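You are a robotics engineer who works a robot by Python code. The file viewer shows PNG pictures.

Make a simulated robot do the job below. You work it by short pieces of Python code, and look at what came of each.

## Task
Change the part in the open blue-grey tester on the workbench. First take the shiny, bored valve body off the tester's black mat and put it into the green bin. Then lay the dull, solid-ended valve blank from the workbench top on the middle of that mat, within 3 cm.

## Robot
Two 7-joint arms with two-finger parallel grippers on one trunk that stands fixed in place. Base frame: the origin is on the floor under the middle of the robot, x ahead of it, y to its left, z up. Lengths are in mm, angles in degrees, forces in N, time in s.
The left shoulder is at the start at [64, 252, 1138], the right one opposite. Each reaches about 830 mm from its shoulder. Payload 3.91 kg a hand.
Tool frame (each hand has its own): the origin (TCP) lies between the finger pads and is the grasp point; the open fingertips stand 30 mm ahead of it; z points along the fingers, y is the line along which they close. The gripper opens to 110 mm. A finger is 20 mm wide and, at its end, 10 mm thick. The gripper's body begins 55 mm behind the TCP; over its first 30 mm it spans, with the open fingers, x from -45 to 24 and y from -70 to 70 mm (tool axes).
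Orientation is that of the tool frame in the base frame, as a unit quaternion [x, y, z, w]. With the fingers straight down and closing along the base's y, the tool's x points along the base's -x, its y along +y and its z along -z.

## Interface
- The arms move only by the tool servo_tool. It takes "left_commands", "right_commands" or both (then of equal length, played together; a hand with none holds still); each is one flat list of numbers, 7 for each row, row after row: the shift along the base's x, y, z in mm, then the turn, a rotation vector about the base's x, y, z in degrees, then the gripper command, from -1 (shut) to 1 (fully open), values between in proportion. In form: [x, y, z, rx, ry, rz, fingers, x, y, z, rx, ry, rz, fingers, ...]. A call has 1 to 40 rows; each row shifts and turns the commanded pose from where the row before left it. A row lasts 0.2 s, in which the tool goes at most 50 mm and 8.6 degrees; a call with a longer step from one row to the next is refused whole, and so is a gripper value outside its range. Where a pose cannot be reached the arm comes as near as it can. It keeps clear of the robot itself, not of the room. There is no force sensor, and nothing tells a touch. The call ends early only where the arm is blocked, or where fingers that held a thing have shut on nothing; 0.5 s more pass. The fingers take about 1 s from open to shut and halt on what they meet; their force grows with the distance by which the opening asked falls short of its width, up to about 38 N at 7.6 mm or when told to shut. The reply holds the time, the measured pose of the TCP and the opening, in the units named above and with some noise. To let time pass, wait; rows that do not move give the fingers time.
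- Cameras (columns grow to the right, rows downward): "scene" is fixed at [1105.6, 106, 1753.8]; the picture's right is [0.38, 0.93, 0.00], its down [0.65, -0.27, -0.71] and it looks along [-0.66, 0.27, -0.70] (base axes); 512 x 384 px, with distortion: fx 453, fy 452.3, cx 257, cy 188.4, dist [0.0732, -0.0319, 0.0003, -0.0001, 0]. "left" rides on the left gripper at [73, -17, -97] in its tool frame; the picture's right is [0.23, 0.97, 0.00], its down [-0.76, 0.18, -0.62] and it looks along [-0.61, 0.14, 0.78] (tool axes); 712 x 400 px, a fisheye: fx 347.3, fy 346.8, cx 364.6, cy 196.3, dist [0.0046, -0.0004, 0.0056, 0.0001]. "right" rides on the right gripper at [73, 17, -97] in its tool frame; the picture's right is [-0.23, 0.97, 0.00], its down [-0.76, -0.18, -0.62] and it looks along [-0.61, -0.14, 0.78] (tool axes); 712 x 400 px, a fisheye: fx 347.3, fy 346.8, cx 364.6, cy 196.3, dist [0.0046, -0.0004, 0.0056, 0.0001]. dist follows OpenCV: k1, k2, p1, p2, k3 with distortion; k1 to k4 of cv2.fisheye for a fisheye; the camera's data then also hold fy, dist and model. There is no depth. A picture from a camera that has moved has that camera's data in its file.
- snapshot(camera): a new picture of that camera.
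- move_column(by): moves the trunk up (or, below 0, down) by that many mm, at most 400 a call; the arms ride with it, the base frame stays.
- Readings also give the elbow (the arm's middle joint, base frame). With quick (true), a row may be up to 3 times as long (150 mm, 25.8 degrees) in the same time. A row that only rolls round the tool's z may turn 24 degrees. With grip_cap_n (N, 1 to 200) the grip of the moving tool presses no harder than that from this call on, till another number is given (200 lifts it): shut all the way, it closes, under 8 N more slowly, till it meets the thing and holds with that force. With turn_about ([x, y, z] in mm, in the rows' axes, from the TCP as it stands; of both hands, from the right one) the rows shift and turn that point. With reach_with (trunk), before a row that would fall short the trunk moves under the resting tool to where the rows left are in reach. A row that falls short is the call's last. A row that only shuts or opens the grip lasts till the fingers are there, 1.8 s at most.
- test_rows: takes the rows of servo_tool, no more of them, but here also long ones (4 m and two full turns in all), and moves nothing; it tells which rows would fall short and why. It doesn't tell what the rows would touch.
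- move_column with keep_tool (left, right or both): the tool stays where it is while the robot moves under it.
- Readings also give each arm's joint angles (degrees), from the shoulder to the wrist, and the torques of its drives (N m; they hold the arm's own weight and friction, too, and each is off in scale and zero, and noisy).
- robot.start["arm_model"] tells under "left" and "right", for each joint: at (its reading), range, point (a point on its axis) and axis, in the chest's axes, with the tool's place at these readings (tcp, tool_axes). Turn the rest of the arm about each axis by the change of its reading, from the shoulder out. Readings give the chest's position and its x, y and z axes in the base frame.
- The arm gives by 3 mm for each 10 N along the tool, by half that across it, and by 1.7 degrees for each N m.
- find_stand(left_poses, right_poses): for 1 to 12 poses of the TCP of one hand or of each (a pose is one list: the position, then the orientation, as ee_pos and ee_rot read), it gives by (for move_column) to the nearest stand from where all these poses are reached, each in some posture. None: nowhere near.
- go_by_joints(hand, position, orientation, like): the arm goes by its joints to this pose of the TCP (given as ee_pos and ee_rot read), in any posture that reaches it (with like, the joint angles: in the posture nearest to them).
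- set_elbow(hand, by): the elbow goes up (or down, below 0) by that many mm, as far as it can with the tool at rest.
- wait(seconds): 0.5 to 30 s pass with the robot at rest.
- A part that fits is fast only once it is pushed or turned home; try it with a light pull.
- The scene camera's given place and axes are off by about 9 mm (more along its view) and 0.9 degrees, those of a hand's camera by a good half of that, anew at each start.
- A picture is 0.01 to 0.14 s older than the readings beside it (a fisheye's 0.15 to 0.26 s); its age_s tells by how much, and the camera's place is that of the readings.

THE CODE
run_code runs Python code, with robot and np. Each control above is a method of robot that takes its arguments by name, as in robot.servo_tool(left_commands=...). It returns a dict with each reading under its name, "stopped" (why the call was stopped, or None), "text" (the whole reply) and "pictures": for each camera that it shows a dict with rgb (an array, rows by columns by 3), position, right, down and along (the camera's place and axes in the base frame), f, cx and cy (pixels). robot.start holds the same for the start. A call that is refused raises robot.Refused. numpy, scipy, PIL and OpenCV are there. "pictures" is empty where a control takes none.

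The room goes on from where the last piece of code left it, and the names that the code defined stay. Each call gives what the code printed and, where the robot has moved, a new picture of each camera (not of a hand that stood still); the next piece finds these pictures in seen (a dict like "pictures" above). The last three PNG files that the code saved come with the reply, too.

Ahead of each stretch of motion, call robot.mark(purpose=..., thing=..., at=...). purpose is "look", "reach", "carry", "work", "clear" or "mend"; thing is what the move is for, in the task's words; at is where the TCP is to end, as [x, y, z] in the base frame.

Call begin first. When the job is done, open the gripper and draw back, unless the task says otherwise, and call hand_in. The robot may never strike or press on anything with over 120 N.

Request:
begin()

```text
The code runs in /workdir/runs/start0.
t: 0.0
left_ee_pos: [405.8, 428.4, 1190.3]
left_ee_rot: [0.0, 1.0, 0.001, 0.001]
left_gripper_width: 109.9
left_joint angles: [16.2, 120.5, 30.3, 100.8, 123.3, -99.9, 24.8]
left_joint torques: [9.19, 12.22, 6.02, -3.39, 0.04, 0.06, -0.06]
left_elbow: [121.0, 529.9, 1309.0]
right_ee_pos: [364.6, 24.7, 1279.0]
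right_ee_rot: [0.0, 1.0, 0.0, 0.0]
right_gripper_width: 110.0
right_joint angles: [148.5, 4.0, -68.3, 81.1, -59.0, 115.2, -89.5]
right_joint torques: [14.07, 2.79, 5.93, -2.69, -0.03, -0.05, 0.06]
right_elbow: [342.1, -249.7, 1323.8]
trunk travel left (down, up): [-401.0, 113.0]
chest position: [45.2, -0.6, 1147.3]
chest axes: [[0.8933, 0.0002, -0.4495], [-0.0002, 1.0, 0.0], [0.4495, 0.0001, 0.8933]]
at 0 s; pictures: scene, right, left
```

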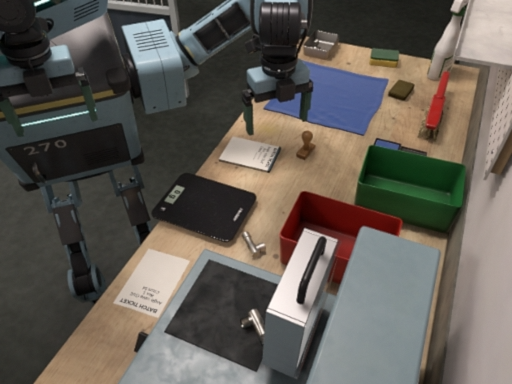

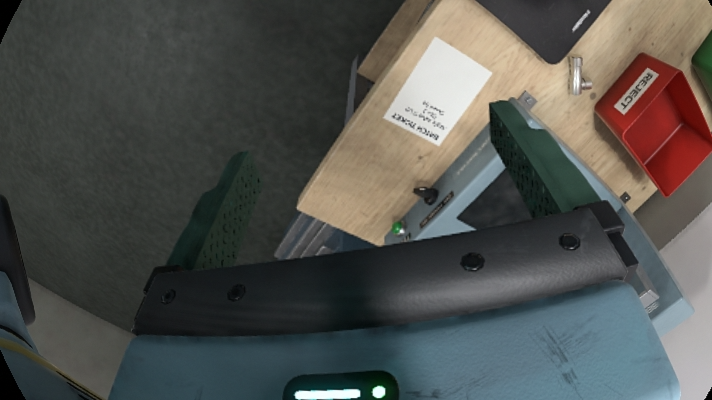

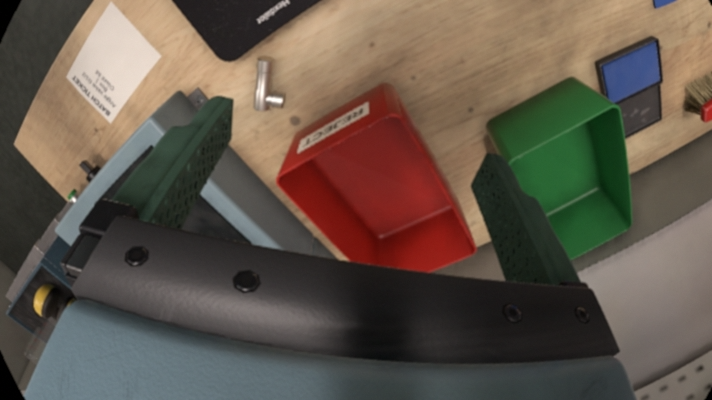

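```python
import numpy as np, cv2
from PIL import Image
S=robot.start
print(S.keys())
for k,v in S['pictures'].items():
    print(k,{a:(b if a!='rgb' else b.shape) for a,b in v.items()})
print(S['arm_model'])
def big(img,name,box=None,s=3):
    if box: img=img[box[1]:box[3],box[0]:box[2]]
    Image.fromarray(cv2.resize(np.ascontiguousarray(img),None,fx=s,fy=s,interpolation=cv2.INTER_CUBIC)).save(name)
big(S['pictures']['scene']['rgb'],'a.png',s=3)
big(S['pictures']['left']['rgb'],'b.png',s=2)
big(S['pictures']['right']['rgb'],'c.png',s=2)
```

```text
dict_keys(['stopped', 'text', 't', 'left_ee_pos', 'left_ee_rot', 'left_gripper_width', 'left_joint angles', 'left_joint torques', 'left_elbow', 'right_ee_pos', 'right_ee_rot', 'right_gripper_width', 'right_joint angles', 'right_joint torques', 'right_elbow', 'trunk travel left (down, up)', 'chest position', 'chest axes', 'pictures', 'arm_model'])
scene {'position': array([1105.6,  106. , 1753.8]), 'right': array([0.3778, 0.9259, 0.    ]), 'down': array([ 0.6523, -0.2661, -0.7097]), 'along': array([-0.6571,  0.2681, -0.7045]), 'f': 453.0, 'cx': 257.0, 'cy': 188.4, 'fy': 452.3, 'dist': array([ 0.0732, -0.0319,  0.0003, -0.0001,  0.    ]), 'model': 'radial', 'age_s': 0.066, 'rgb': (384, 512, 3)}
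right {'position': array([ 292.2,   40.9, 1374.8]), 'right': array([ 2.262e-01,  9.741e-01, -1.000e-04]), 'down': array([ 0.7617, -0.1768,  0.6235]), 'along': array([ 0.6072, -0.1411, -0.7819]), 'f': 347.3, 'cx': 364.6, 'cy': 196.3, 'fy': 346.8, 'dist': array([ 0.0046, -0.0004,  0.0056,  0.0001]), 'model': 'fisheye', 'age_s': 0.194, 'rgb': (400, 712, 3)}
left {'position': array([ 331.1,  410.1, 1287.9]), 'right': array([-0.2279,  0.9737, -0.0014]), 'down': array([0.7605, 0.1789, 0.6242]), 'along': array([ 0.6081,  0.1411, -0.7813]), 'f': 347.3, 'cx': 364.6, 'cy': 196.3, 'fy': 346.8, 'dist': array([ 0.0046, -0.0004,  0.0056,  0.0001]), 'model': 'fisheye', 'age_s': 0.211, 'rgb': (400, 712, 3)}
{'left': {'at': [16.23, 120.48, 30.35, 100.83, 123.3, -99.9, 24.83], 'range': [[-66.0, 170.0], [-23.0, 147.0], [-147.0, 147.0], [2.0, 144.0], [-164.0, 164.0], [-115.0, 115.0], [-172.0, 172.0]], 'point': [[20.0, 182.0, 0.0], [20.0, 252.0, 0.0], [5.8, 338.0, 48.6], [-6.0, 531.1, 181.9], [64.7, 514.4, 254.6], [215.3, 428.0, 370.7], [240.1, 428.0, 321.6]], 'axis': [[0.0, -1.0, 0.0], [0.9601, 0.0, 0.2795], [0.1418, -0.8618, -0.4871], [0.693, 0.4378, -0.5728], [-0.7209, 0.4136, -0.556], [-0.375, -0.9076, -0.1889], [-0.4501, 0.0001, 0.893]], 'slides': [False, False, False, False, False, False, False], 'tcp': [300.8, 428.0, 201.1], 'tool_axes': [[-0.893, 0.0, -0.4501], [0.0001, 1.0, -0.0001], [0.4501, -0.0001, -0.893]]}, 'right': {'at': [148.54, 3.98, -68.3, 81.12, -59.0, 115.16, -89.52], 'range': [[-66.0, 170.0], [-23.0, 147.0], [-147.0, 147.0], [2.0, 144.0], [-164.0, 164.0], [-115.0, 115.0], [-172.0, 172.0]], 'point': [[20.0, -182.0, 0.0], [20.0, -252.0, 0.0], [72.0, -258.9, 85.0], [184.8, -247.3, 290.6], [182.1, -164.7, 351.7], [140.7, 24.4, 430.4], [165.4, 24.4, 381.2]], 'axis': [[0.0, -1.0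, 0.0], [0.853, 0.0, -0.5219], [0.5206, -0.0695, 0.851], [-0.806, -0.3689, 0.463], [-0.198, 0.905, 0.3764], [-0.8933, -0.0085, -0.4494], [0.4494, 0.0001, -0.8933]], 'slides': [False, False, False, False, False, False, False], 'tcp': [226.1, 24.4, 260.6], 'tool_axes': [[-0.8933, -0.0001, -0.4494], [-0.0002, 1.0, 0.0], [0.4494, 0.0001, -0.8933]]}}
at 0 s; pictures: a.png, b.png, c.png
```

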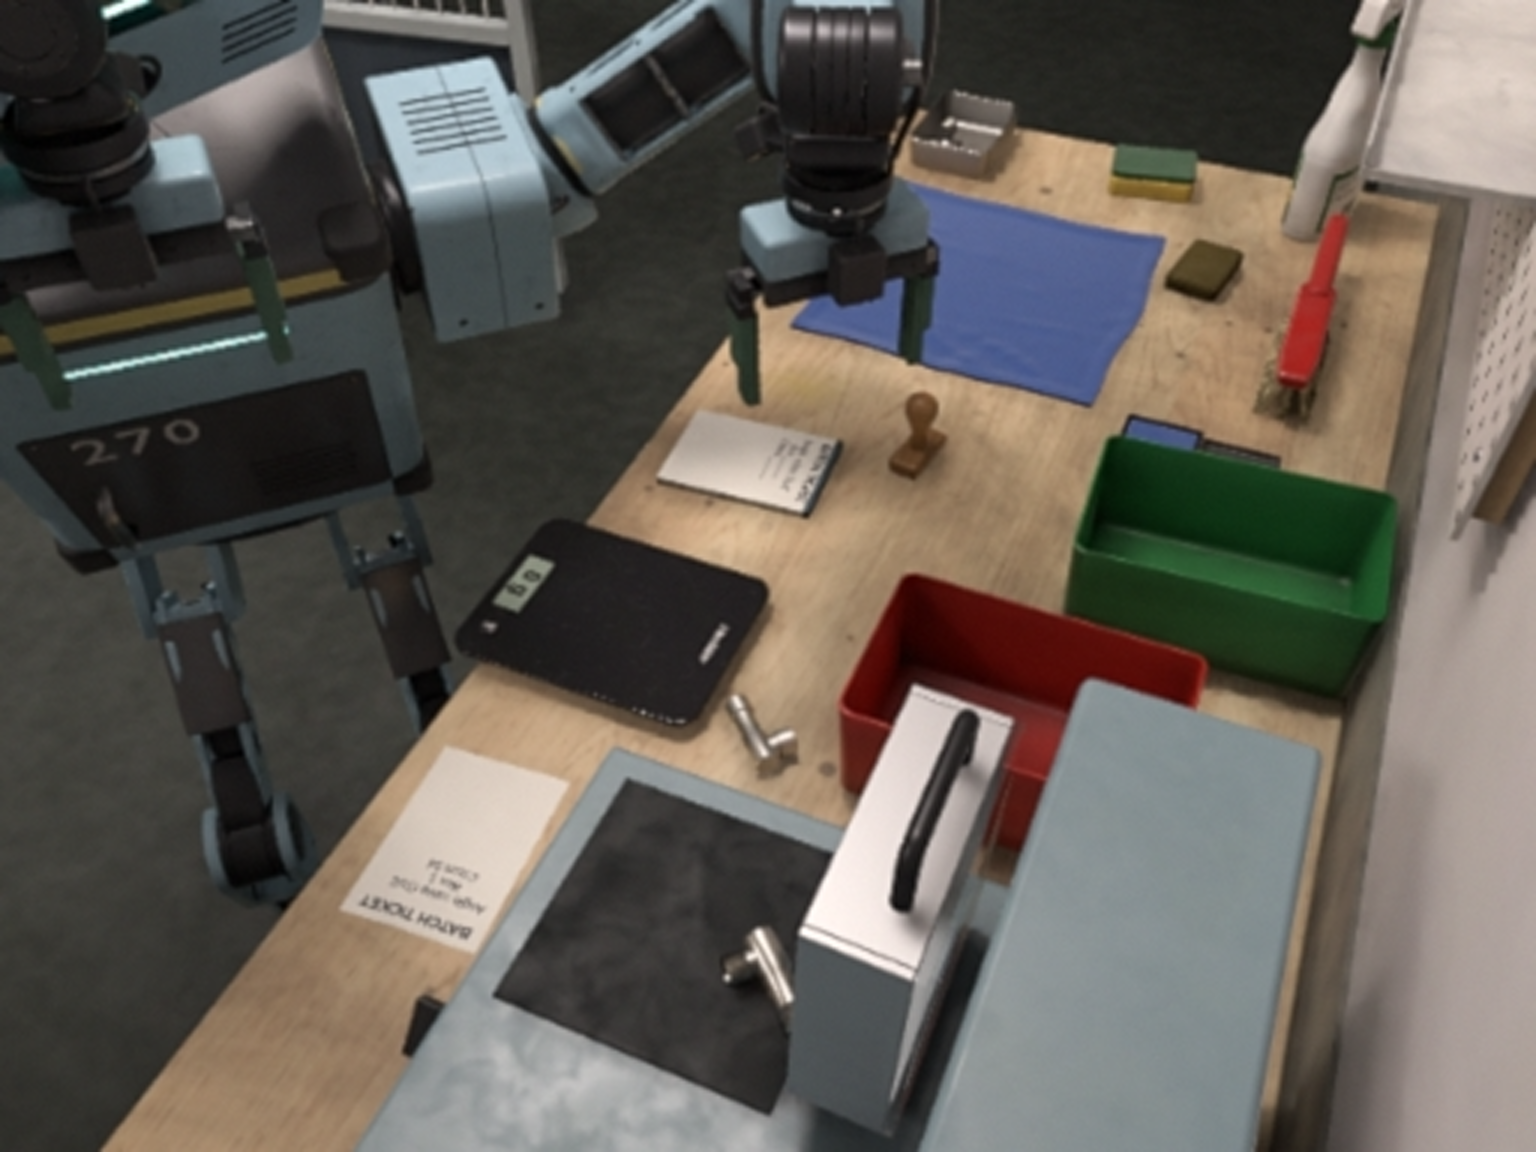

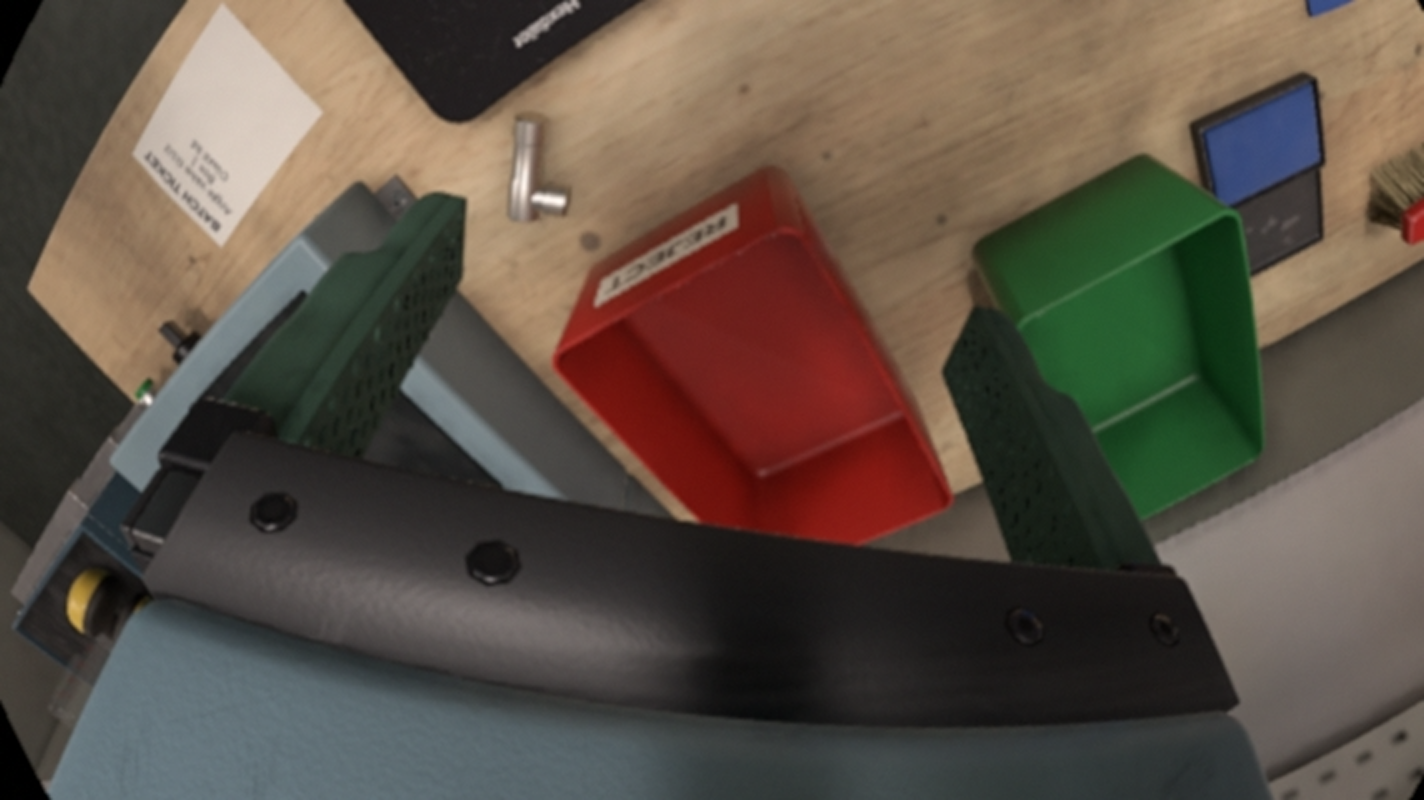

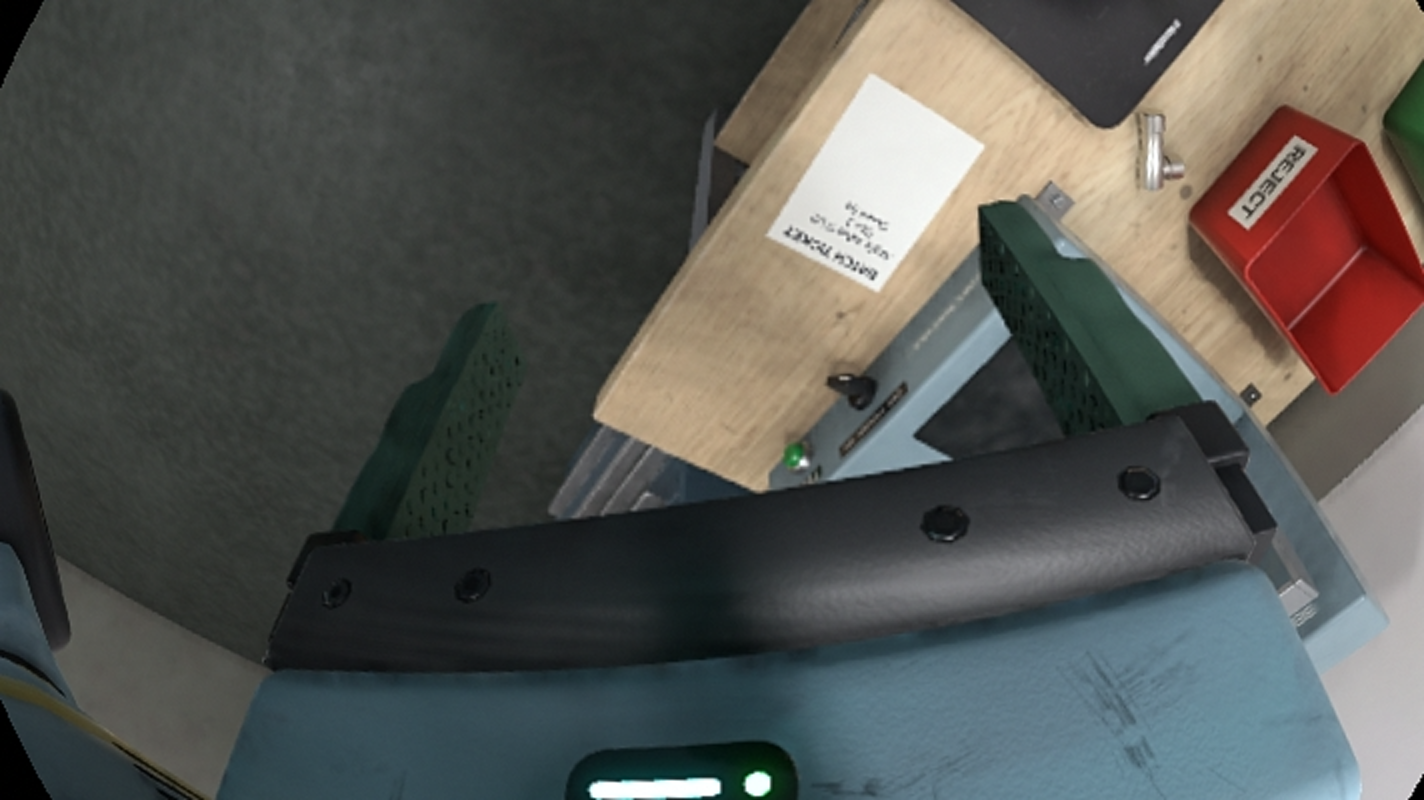

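```python
def ray(P,u,v):
    K=np.array([[P['f'],0,P['cx']],[0,P['fy'],P['cy']],[0,0,1]],float)
    p=np.array([[[u,v]]],float)
    if P['model']=='fisheye':
        x=(u-P['cx'])/P['f'];y=(v-P['cy'])/P['fy'];rd=np.hypot(x,y);k=P['dist'];th=rd
        for _ in range(20):
            th=rd/(1+k[0]*th**2+k[1]*th**4+k[2]*th**6+k[3]*th**8)
        d=np.array([np.sin(th)*x/rd,np.sin(th)*y/rd,np.cos(th)])
    else:
        n=cv2.undistortPoints(p,K,np.array(P['dist'],float))[0,0]; d=np.array([n[0],n[1],1])
    d=d[0]*P['right']+d[1]*P['down']+d[2]*P['along']
    return np.array(P['position'],float),d/np.linalg.norm(d)
def proj(P,X):
    X=np.atleast_2d(np.array(X,float))-P['position']
    c=np.stack([X@P['right'],X@P['down'],X@P['along']],1)
    k=P['dist']
    if P['model']=='fisheye':
        r=np.hypot(c[:,0],c[:,1]);th=np.arctan2(r,c[:,2]);td=th*(1+k[0]*th**2+k[1]*th**4+k[2]*th**6+k[3]*th**8)
        x=td*c[:,0]/r;y=td*c[:,1]/r
    else:
        x0=c[:,0]/c[:,2];y0=c[:,1]/c[:,2];r2=x0**2+y0**2;f=1+k[0]*r2+k[1]*r2**2+k[4]*r2**3
        x=x0*f+2*k[2]*x0*y0+k[3]*(r2+2*x0**2);y=y0*f+k[2]*(r2+2*y0**2)+2*k[3]*x0*y0
    return np.stack([P['f']*x+P['cx'],P['fy']*y+P['cy']],1)
def onz(P,u,v,z):
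    o,d=ray(P,u,v);return o+d*(z-o[2])/d[2]
def tri(obs):
    A=np.zeros((3,3));b=np.zeros(3);rs=[ray(*o) for o in obs]
    for o,d in rs:
        M=np.eye(3)-np.outer(d,d);A+=M;b+=M@o
    X=np.linalg.solve(A,b)
    return X.round(1),[round(float(np.linalg.norm(np.cross(X-o,d))),1) for o,d in rs]
np.set_printoptions(suppress=True,precision=2,linewidth=150)
P0=S['pictures'];SC,L0,R0=P0['scene'],P0['left'],P0['right']
def s3(u,v):return (SC,(u+.5)/3-.5,(v+.5)/3-.5)
def l2(u,v):return (L0,(u+.5)/2-.5,(v+.5)/2-.5)
def r2(u,v):return (R0,(u+.5)/2-.5,(v+.5)/2-.5)
pts={
'tick1':[s3(446,746),l2(221,3),r2(872,73)],
'tick2':[s3(569,783),l2(323,113),r2(984,146)],
'tick3':[s3(472,953),l2(222,246),r2(878,292)],
'tick4':[s3(341,910),l2(133,153),r2(766,236)],
'knot':[s3(827,769),l2(590,241),r2(1186,191)],
'blank end':[s3(735,700),l2(529,119),r2(1153,116)],
'blank end2':[s3(768,764),l2(523,219),r2(1152,188)],
'blank branch':[s3(793,738),l2(568,203),r2(1184,170)],
'red FL':[s3(909,575),l2(803,230),r2(1360,143)],
'red FR':[s3(841,706),l2(556,358),r2(1246,268)],
'red BL':[s3(1206,659),l2(952,503)],
'green FL':[s3(1112,437),l2(1238,211)],
'green BL':[s3(1396,496),l2(1262,452)],
'mat FR':[s3(495,996),r2(914,437)],
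'mat FL':[s3(628,778),l2(304,291)],
'tester FL':[s3(615,748),l2(301,236)],
}
for k,o in pts.items():print(k,*tri(o))
```

```text
tick1 [405.4 114.2 910.9] [4.8, 4.1, 3.9]
tick2 [473.5 190.4 907.1] [6.7, 3.7, 4.4]
tick3 [582.2  93.6 905.7] [4.2, 4.4, 1.0]
tick4 [514.3  17.  906.9] [4.6, 5.0, 1.9]
knot [535.3 373.9 903.8] [10.4, 6.5, 4.8]
blank end [458.7 328.8 920. ] [10.1, 5.0, 7.7]
blank end2 [522.1 331.5 915.9] [9.3, 5.3, 5.2]
blank branch [507.3 358.6 918. ] [8.9, 6.7, 4.4]
red FL [458.7 476.8 999.8] [10.6, 4.9, 7.9]
red FR [ 554.9  373.8 1000.3] [10.3, 5.4, 5.7]
red BL [ 616.7  635.3 1000.3] [12.1, 12.1]
green FL [374.  712.2 998.7] [11.3, 11.3]
green BL [527.4 882.1 995.4] [13.9, 13.9]
mat FR [668.2 102.  986.5] [2.2, 2.2]
mat FL [546.1 222.3 992.4] [5.0, 5.0]
tester FL [514.1 222.2 987.9] [5.5, 5.5]
at 0 s; pictures: none, as the robot has not moved
```

```python
def avg(cam,n=6):
    ps=[robot.snapshot(camera=cam)['pictures'][cam] for _ in range(n)]
    P=dict(ps[-1]);P['rgb']=np.mean([p['rgb'].astype(float) for p in ps],0).round().astype(np.uint8)
    for k in('position','right','down','along'):P[k]=np.mean([p[k] for p in ps],0)
    return P
SC=avg('scene',8);L0=avg('left');R0=avg('right')
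print(L0['position'],R0['position'])
big(SC['rgb'],'a.png',(140,200,400,384),s=6)
big(L0['rgb'],'b.png',(0,0,356,400),s=3)
big(R0['rgb'],'c.png',(356,0,712,350),s=4)
for n,p in dict(FL=(628,778),FR=(495,996),BR=(770,1114),Lpt=(830,851),part=(770,965)).items():print(n,onz(*s3(*p),988))
```

```text
[ 331.1  410.1 1287.9] [ 292.2   40.9 1374.8]
FL [546.05 227.06 988.  ]
FR [668.82 104.15 988.  ]
BR [797.66 230.45 988.  ]
Lpt [652.57 332.1  988.  ]
part [713.26 264.77 988.  ]
at 0 s; pictures: a.png, b.png, c.png
```

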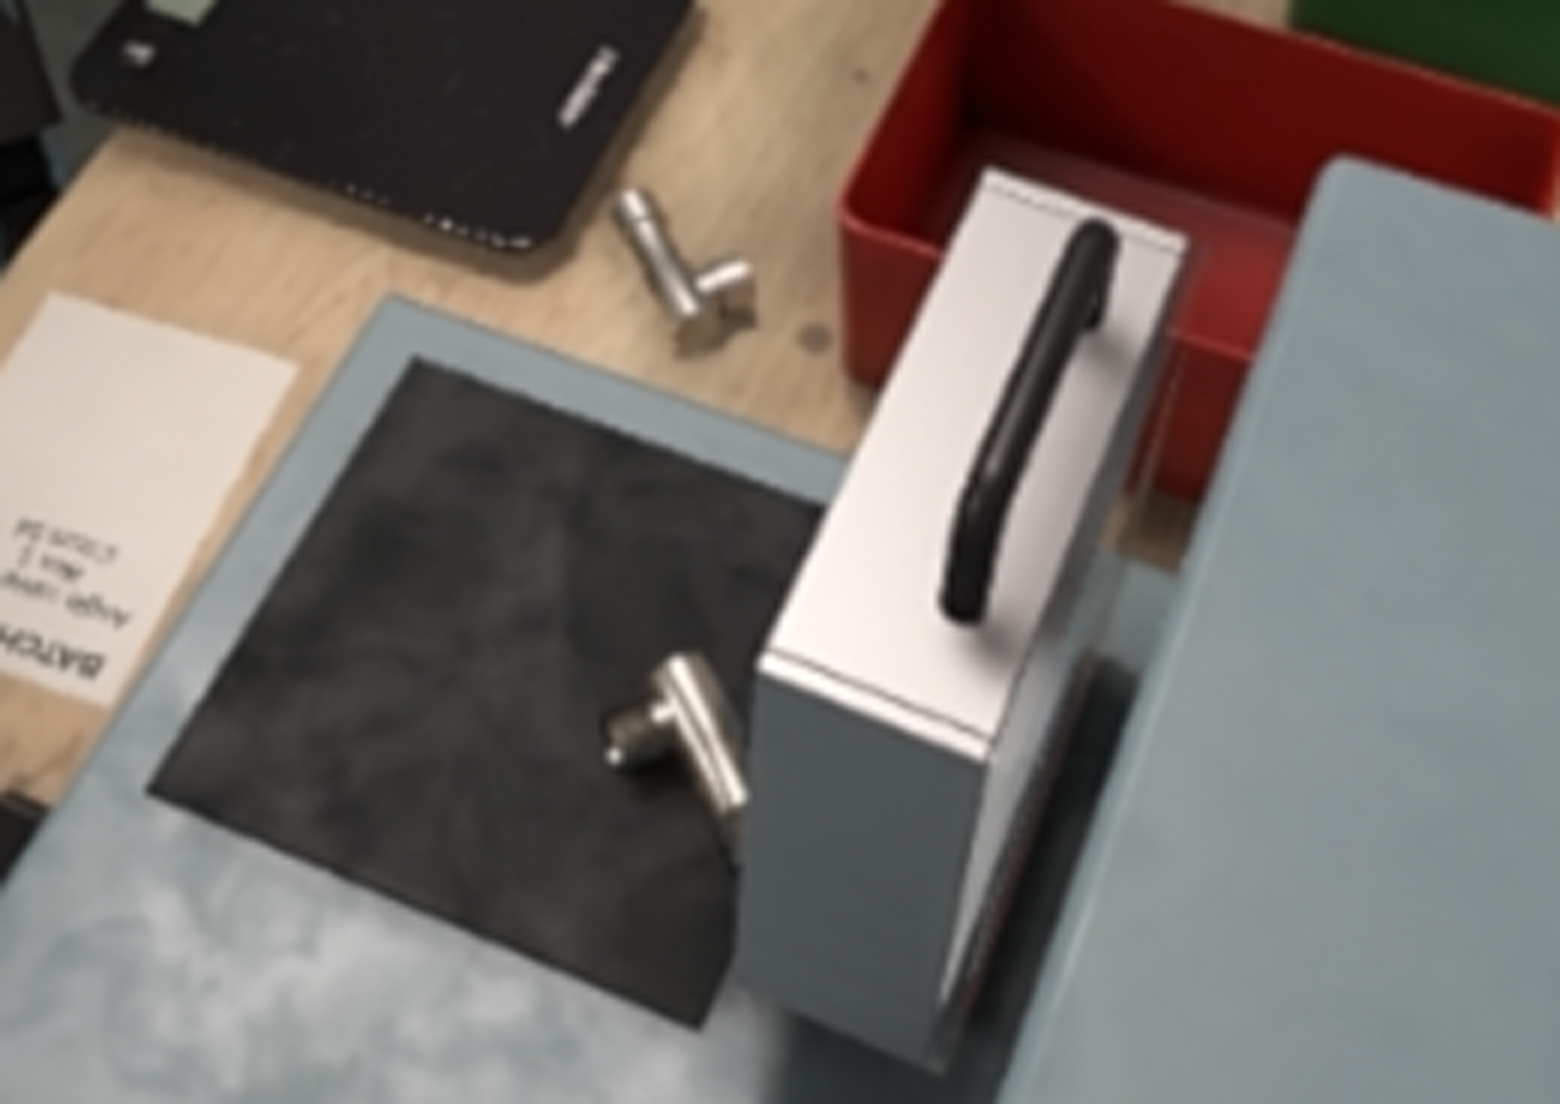

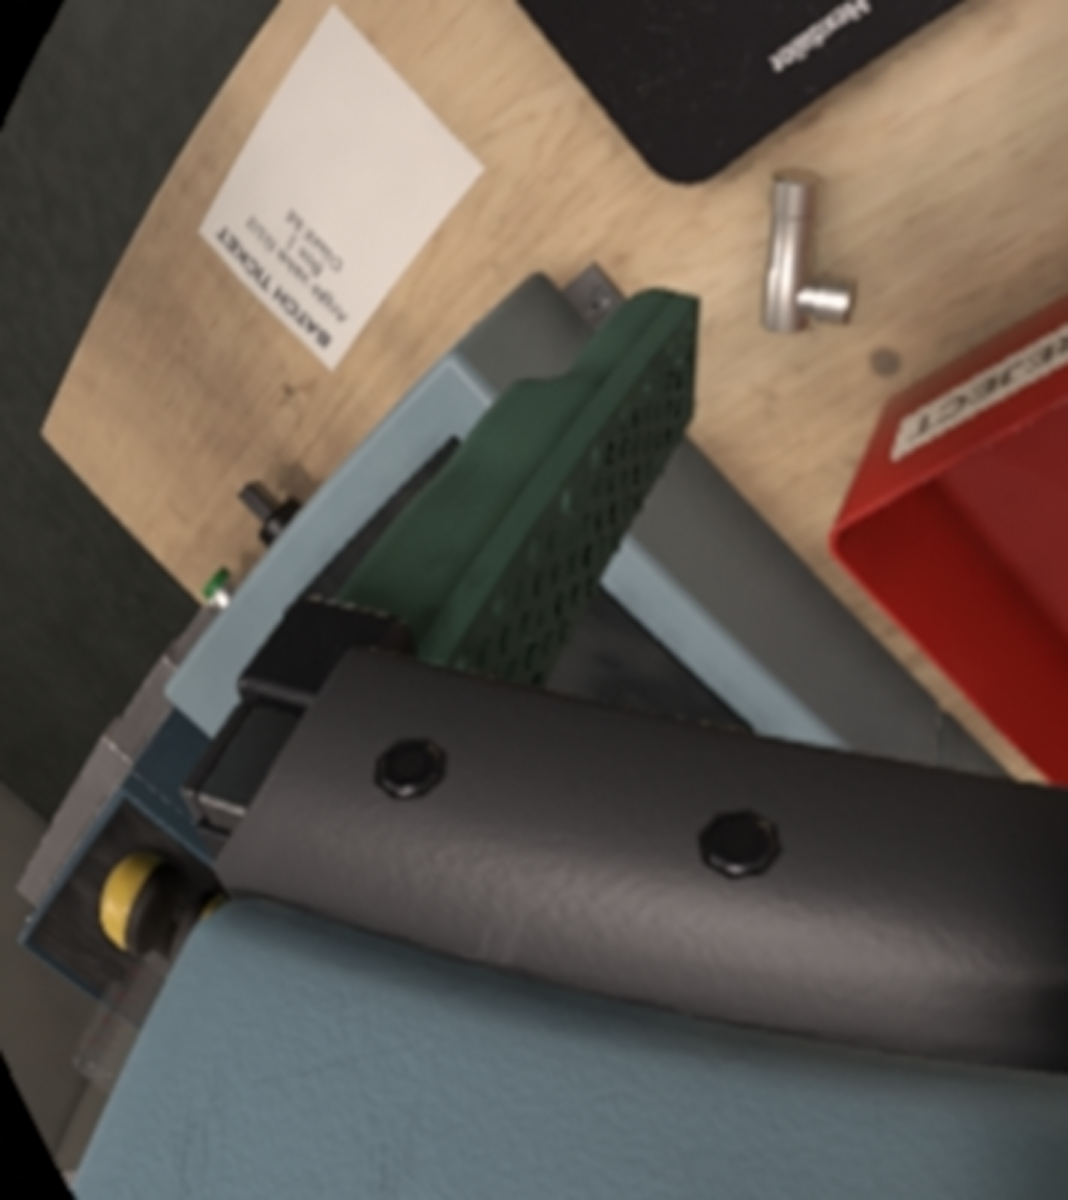

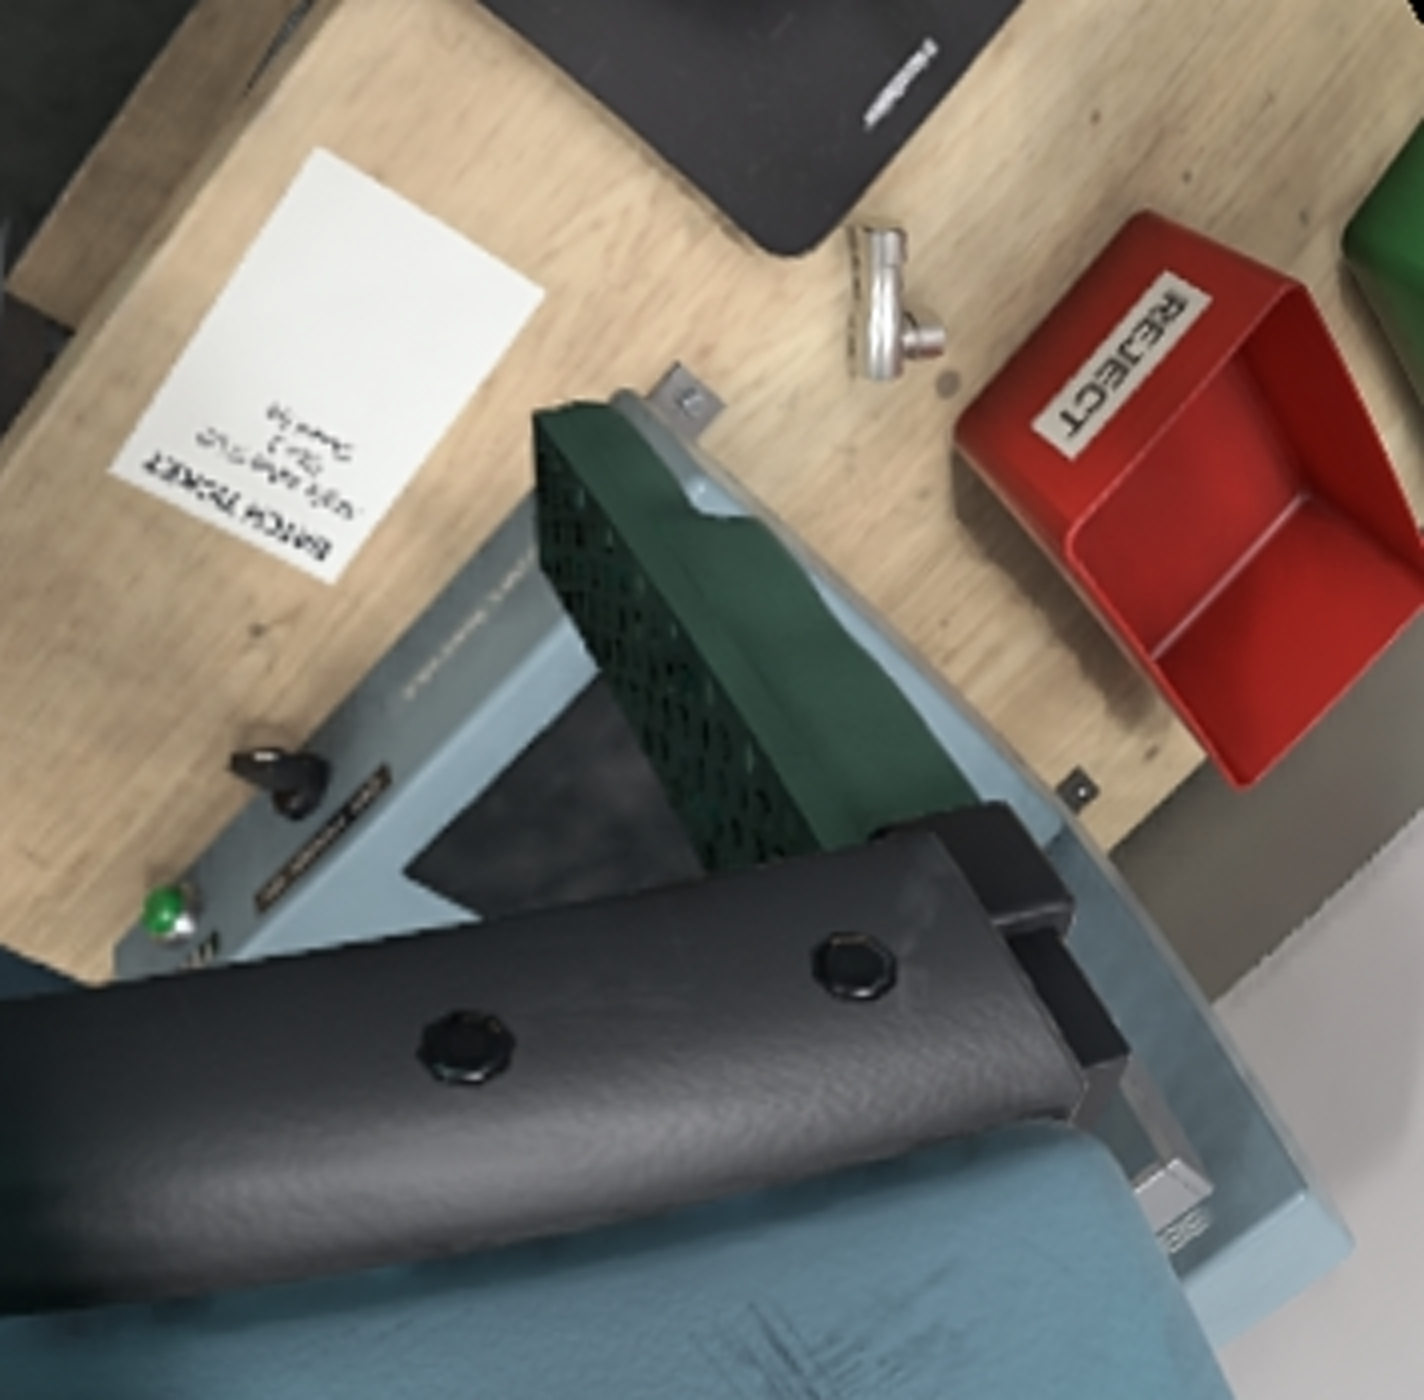

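```python
def ortho(P,z,x0,x1,y0,y1,s=1.0):
    # image: up = +x, left = +y
    xs=np.arange(x1,x0,-1/s);ys=np.arange(y1,y0,-1/s)
    X,Y=np.meshgrid(xs,ys,indexing='ij')
    uv=proj(P,np.stack([X.ravel(),Y.ravel(),np.full(X.size,z)],1)).reshape(X.shape+(2,)).astype(np.float32)
    return cv2.remap(P['rgb'],uv[...,0],uv[...,1],cv2.INTER_CUBIC)
def grid(im,x0,x1,y0,y1,s,step=50):
    im=im.copy()
    for x in range(int(np.ceil(x0/step))*step,int(x1),step):
        r=int((x1-x)*s);cv2.line(im,(0,r),(im.shape[1],r),(255,255,0),1);cv2.putText(im,str(x),(2,r-2),0,0.45,(0,255,255),1)
    for y in range(int(np.ceil(y0/step))*step,int(y1),step):
        c=int((y1-y)*s);cv2.line(im,(c,0),(c,im.shape[0]),(255,255,0),1);cv2.putText(im,str(y),(c+2,12),0,0.45,(0,255,255),1)
    return im
B=(150,850,-100,950)
for n,P in zip('abc',(SC,L0,R0)):
    Image.fromarray(ortho(P,905,*B,s=1.4)).save(n+'.png')
```

```text
at 0 s; pictures: a.png, b.png, c.png
```

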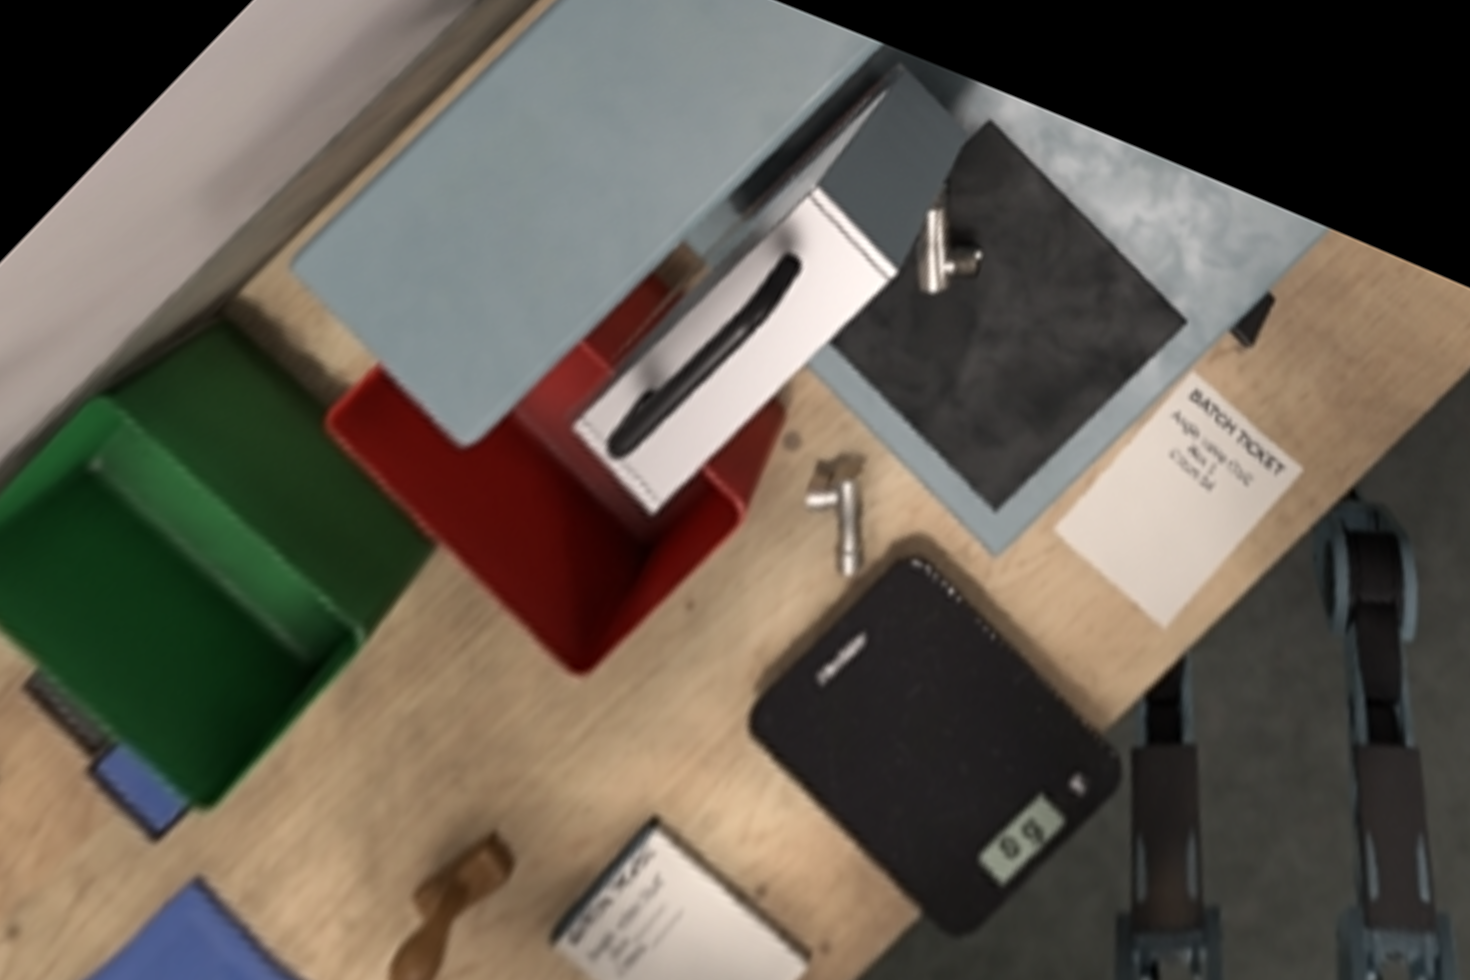

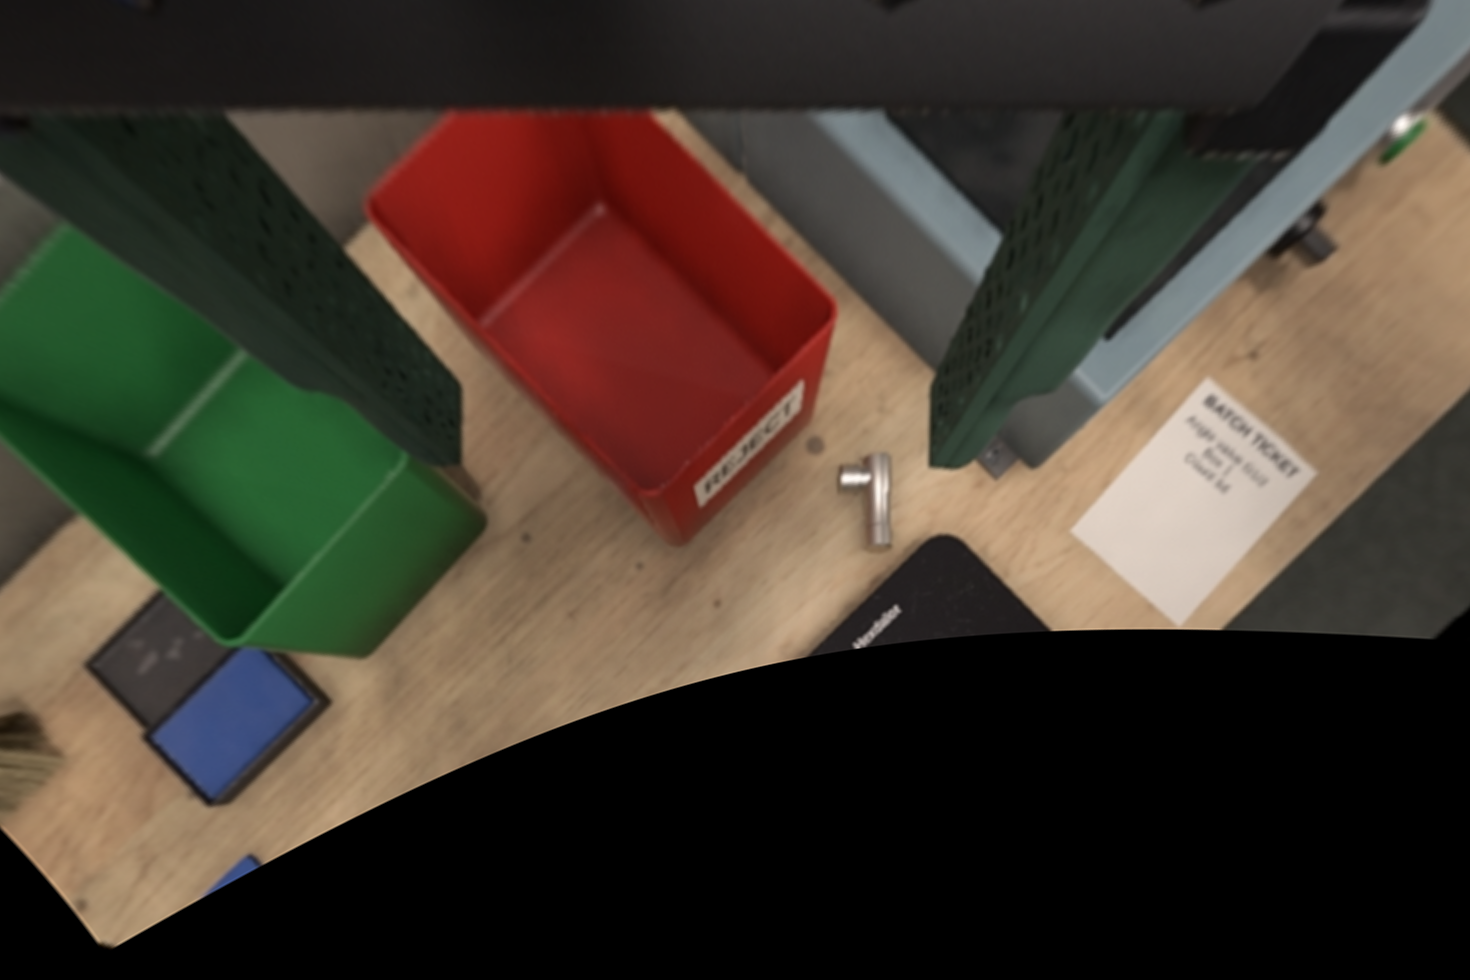

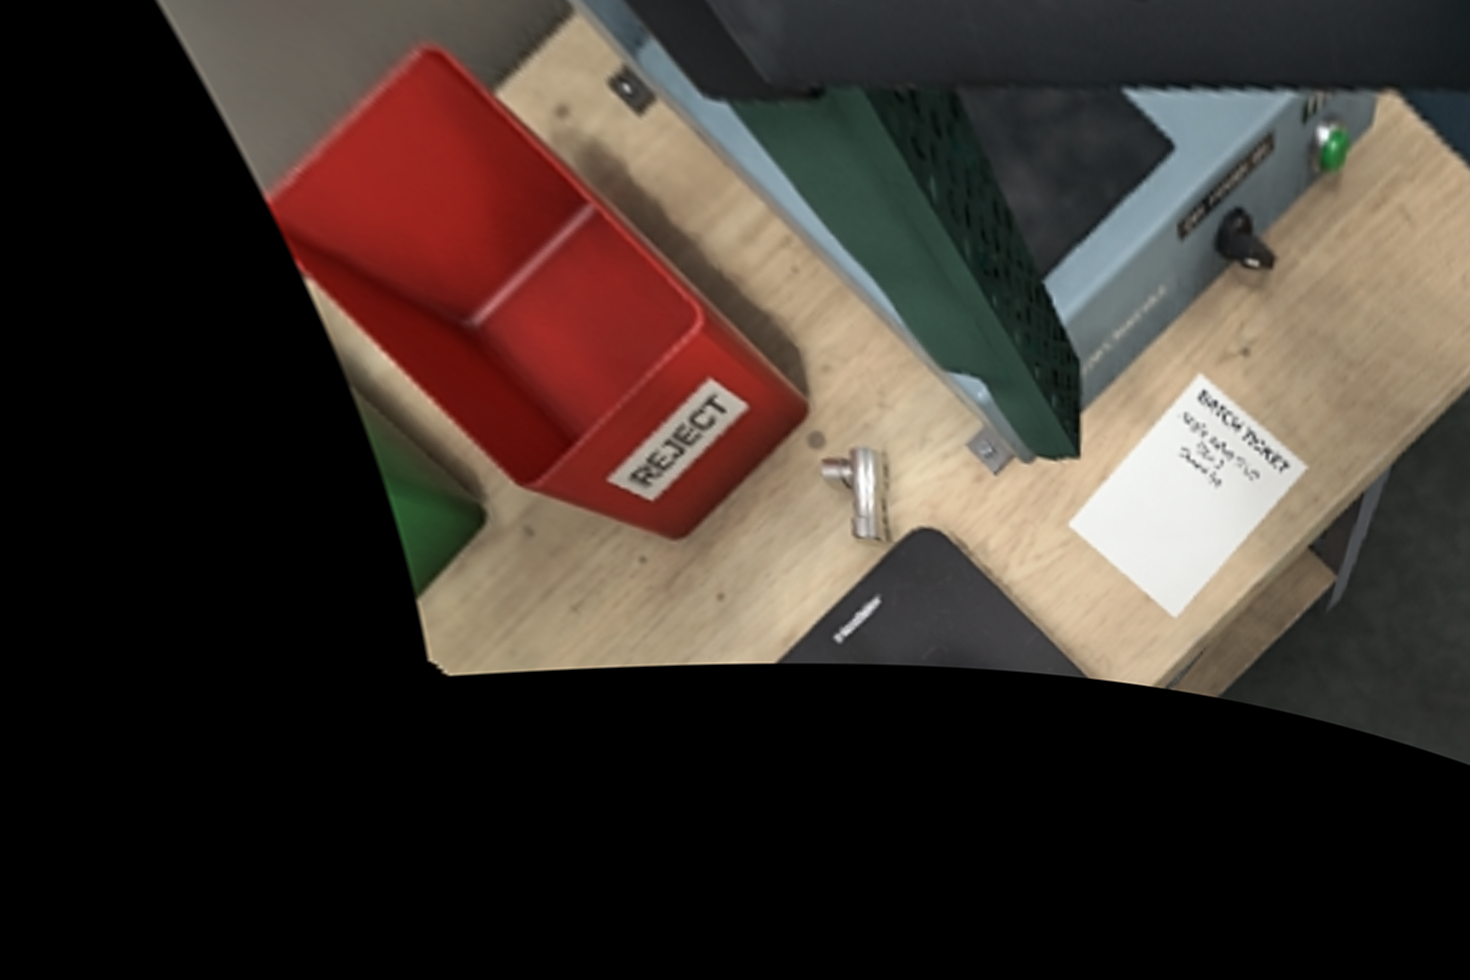

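```python
from scipy.optimize import least_squares
from scipy.spatial.transform import Rotation as Ro
def oo(P,c,r): return tuple(proj(P,[850-r/1.4,950-c/1.4,905])[0])
def pix(u,v,s,x0=0,y0=0): return ((u+.5)/s-.5+x0,(v+.5)/s-.5+y0)
views={'S':(SC,'scene'),'L':(L0,'left'),'R':(R0,'right')}
def O(**k): return {n:oo(views[n][0],*p) for n,p in k.items()}
obs={
't1':('b',O(S=(1165,629),L=(1180,626),R=(1175,617))),
't2':('b',O(S=(1055,529),L=(1071,530),R=(1069,524))),
't3':('b',O(S=(1196,369),L=(1208,377),R=(1200,373))),
't4':('b',O(S=(1304,467),L=(1318,473),R=(1308,466))),
'k1':('b',O(S=(792,440),L=(814,445),R=(816,439))),
'k2':('b',O(S=(690,605),L=(717,604),R=(720,597))),
'k3':('b',O(L=(640,566),R=(643,560))),
'k4':('b',O(L=(526,537),R=(529,531))),
'k5':('b',O(L=(1254,355),R=(1245,352))),
'k6':('b',O(S=(13,931),L=(81,904))),
'cloth':(None,O(S=(198,878),L=(252,855))),
'logo1':(None,O(S=(864,637),L=(899,607),R=(879,599))),
'matFR':('m',O(S=(1187,322),R=(1175,147))),
'matFL':('m',O(S=(996,512),L=(1108,340))),
'tFL':('m',O(S=(996,555),L=(1103,402),R=(984,398))),
'redFL':('r',O(S=(580,674),L=(652,493),R=(530,486))),
'redFR':('r',O(S=(742,511),L=(834,309),R=(702,317))),
'redBL':('r',O(S=(328,420),L=(368,208))),
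'greenFL':('r',O(S=(205,808),L=(232,643))),
}
def corr(P,c):
    Q=dict(P);M=np.stack([P['right'],P['down'],P['along']],1)
    u,_,vt=np.linalg.svd(M);M=u@vt
    Q['position']=P['position']+M@c[:3]
    M2=M@Ro.from_rotvec(np.radians(c[3:6])).as_matrix()
    Q['right'],Q['down'],Q['along']=M2.T
    return Q
def bundle(extra=None,verbose=True):
    names=list(obs);cams=['scene','left','right'];pl=sorted({o[0] for o in obs.values() if o[0]})
    X0=np.array([tri([(views[v][0],*uv) for v,uv in obs[n][1].items()])[0] for n in names])
    z0=[np.mean([X0[i,2] for i,n in enumerate(names) if obs[n][0]==p]) for p in pl]
    def un(x):return {c:x[6*i:6*i+6] for i,c in enumerate(cams)},dict(zip(pl,x[18:18+len(pl)])),x[18+len(pl):].reshape(-1,3)
    def res(x):
        C,Z,X=un(x);r=[]
        r+=list(C['scene']/[5,5,9,.55,.55,.55])+list(C['left']/[3,3,4,.3,.3,.3])+list(C['right']/[3,3,4,.3,.3,.3])
        V={v:corr(P,C[c]) for v,(P,c) in views.items()}
        for i,n in enumerate(names):
            for v,uv in obs[n][1].items(): r+=list((proj(V[v],X[i])[0]-uv)/0.7)
            if obs[n][0]: r.append((X[i,2]-Z[obs[n][0]])/0.7)
        if extra: r+=list(extra(C,V))
        return np.array(r)
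    s=least_squares(res,np.r_[np.zeros(18),z0,X0.ravel()],loss='soft_l1',f_scale=2)
    C,Z,X=un(s.x);V={v:corr(P,C[c]) for v,(P,c) in views.items()}
    if verbose:
        print(C,Z)
        for i,n in enumerate(names):print(n,X[i],{v:round(float(np.linalg.norm(proj(V[v],X[i])[0]-uv)),1) for v,uv in obs[n][1].items()})
    return C,Z,dict(zip(names,X)),V
C,Z,X,V=bundle()
Sc=V['S']
def s6(u,v):return (Sc,*pix(u,v,6,140,200))
for n,p in dict(FL=(415,355),FR=(145,793),BR=(700,1031),Lpt=(828,508)).items():print(n,onz(*s6(*p),Z['m']))
for n,p in dict(e1=(678,660),e2=(742,810),br=(610,745),j=(692,708)).items():print(n,onz(*s6(*p),Z['m']+10))
```

```text
{'scene': array([-0.53,  4.25, 15.91, -0.58, -0.38, -0.  ]), 'left': array([ 1.08,  1.36,  3.35, -0.2 ,  0.65,  0.13]), 'right': array([-1.77,  0.4 , -6.47,  0.01, -0.19,  0.01])} {'b': np.float64(895.2607499811392), 'm': np.float64(979.8774982754761), 'r': np.float64(994.0308350662408)}
t1 [408.5  110.32 895.5 ] {'S': 0.3, 'L': 0.2, 'R': 0.2}
t2 [477.68 188.44 895.27] {'S': 0.1, 'L': 0.2, 'R': 0.2}
t3 [588.94  90.59 895.12] {'S': 0.8, 'L': 0.1, 'R': 0.8}
t4 [519.78  12.16 895.2 ] {'S': 0.5, 'L': 0.5, 'R': 0.2}
k1 [539.91 374.56 895.15] {'S': 0.3, 'L': 0.2, 'R': 0.2}
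k2 [423.79 444.98 895.2 ] {'S': 0.3, 'L': 0.2, 'R': 0.1}
k3 [451.2  501.44 895.27] {'L': 0.0, 'R': 0.0}
k4 [472.41 585.26 895.24] {'L': 0.1, 'R': 0.2}
k5 [604.11  58.34 895.36] {'L': 0.3, 'R': 0.2}
k6 [200.28 914.23 895.3 ] {'S': 0.3, 'L': 0.1}
cloth [238.3  784.25 897.93] {'S': 0.1, 'L': 0.0}
logo1 [417.43 317.27 913.94] {'S': 0.2, 'L': 0.1, 'R': 0.2}
matFR [671.85  97.34 980.24] {'S': 0.5, 'R': 0.5}
matFL [553.53 217.16 980.46] {'S': 1.0, 'L': 0.5}
tFL [521.3  216.94 978.73] {'S': 0.7, 'L': 1.2, 'R': 1.7}
redFL [461.37 472.58 994.16] {'S': 0.2, 'L': 0.2, 'R': 0.3}
redFR [561.39 373.6  993.93] {'S': 0.1, 'L': 0.3, 'R': 0.6}
redBL [618.19 629.92 994.03] {'S': 0.1, 'L': 0.1}
greenFL [378.71 703.86 994.  ] {'S': 0.1, 'L': 0.0}
FL [550.76 218.98 979.88]
FR [671.56  97.16 979.88]
BR [799.31 223.66 979.88]
Lpt [658.84 324.66 979.88]
e1 [696.53 257.71 989.88]
e2 [748.5  257.32 989.88]
br [714.86 228.72 989.88]
j [712.94 255.77 989.88]
at 0 s; pictures: none, as the robot has not moved
```

```python
FL,FR,BR=[onz(*s6(*p),Z['m']) for p in [(415,355),(145,793),(700,1031)]]
MC=(FL+BR)/2;U=(BR-FR)/np.linalg.norm(BR-FR);Vv=np.cross([0,0,1],U)
print(MC,U,np.linalg.norm(BR-FR),np.linalg.norm(FL-FR))
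def tf(X):return np.array([(X-MC)@U,(X-MC)@Vv,X[2]])
for z in (1130,1160,1180,1200,1220):
    print(z,[tf(onz(*s6(*p),z)).round() for p in [(757,668),(990,760),(1188,237),(986,170)]])
print('bottom',[tf(onz(*s6(*p),985)).round() for p in [(940,1072),(735,975)]])
def r4(u,v):return (V['R'],*pix(u,v,4,356,0))
for n,o in dict(hFL=[s6(1332,155),r4(1303,1197)],lidC=[s6(1188,237),r4(1213,1190)],lidC2=[s6(1188,237),r4(1183,1160)],hBL=[(Sc,*pix(1321,752,3)),r4(1355,1243)]).items():
    x,e=tri(o);print(n,x,tf(x),e)
for p in [(1112,437),(1396,496),(1383,624),(1073,546)]:print('green',onz(Sc,*pix(*p,3),Z['r']))
for p in [(405.8,368.4,1160.3),(405.8,488.4,1160.3),(364.6,-35.3,1249),(364.6,84.7,1249)]:print((proj(Sc,p)+.5)*3-.5,(proj(SC,p)+.5)*3-.5)
big(SC['rgb'],'a.png',(0,0,340,160),s=5)
big(R0['rgb'],'b.png',(590,200,712,350),s=8)
```

```text
[675.04 221.32 979.88] [0.71 0.7  0.  ] 179.79174511539392 171.5618197533392
1130 [array([  93.,  -56., 1130.]), array([ 154.,  -56., 1130.]), array([ 154.,  117., 1130.]), array([  93.,  117., 1130.])]
1160 [array([ 100.,  -72., 1160.]), array([ 158.,  -72., 1160.]), array([ 157.,   92., 1160.]), array([ 100.,   93., 1160.])]
1180 [array([ 104.,  -82., 1180.]), array([ 160.,  -83., 1180.]), array([ 159.,   76., 1180.]), array([ 104.,   77., 1180.])]
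1200 [array([ 108.,  -93., 1200.]), array([ 162.,  -93., 1200.]), array([ 161.,   60., 1200.]), array([ 108.,   60., 1200.])]
1220 [array([ 112., -104., 1220.]), array([ 164., -104., 1220.]), array([ 164.,   44., 1220.]), array([ 112.,   44., 1220.])]
bottom [array([155., -72., 985.]), array([ 94., -70., 985.])]
hFL [ 734.3  427.7 1194.6] [ 187.32  104.95 1194.6 ] [0.0, 0.0]
lidC [ 733.3  388.3 1178. ] [ 158.89   77.66 1178.  ] [0.1, 0.1]
lidC2 [ 730.1  387.1 1165.8] [ 155.77   79.06 1165.8 ] [7.0, 7.0]
hBL [ 816.   511.7 1191.6] [ 304.48  107.15 1191.6 ] [0.8, 0.8]
green [379.53 703.73 994.03]
green [528.5  871.21 994.03]
green [636.63 770.47 994.03]
green [481.55 605.63 994.03]
[[750.43 393.03]] [[741.26 415.69]]
[[908.65 352.85]] [[896.54 376.21]]
[[ 63.11 392.09]] [[ 65.97 416.16]]
[[281.04 346.04]] [[280.37 370.64]]
at 0 s; pictures: a.png, b.png
```

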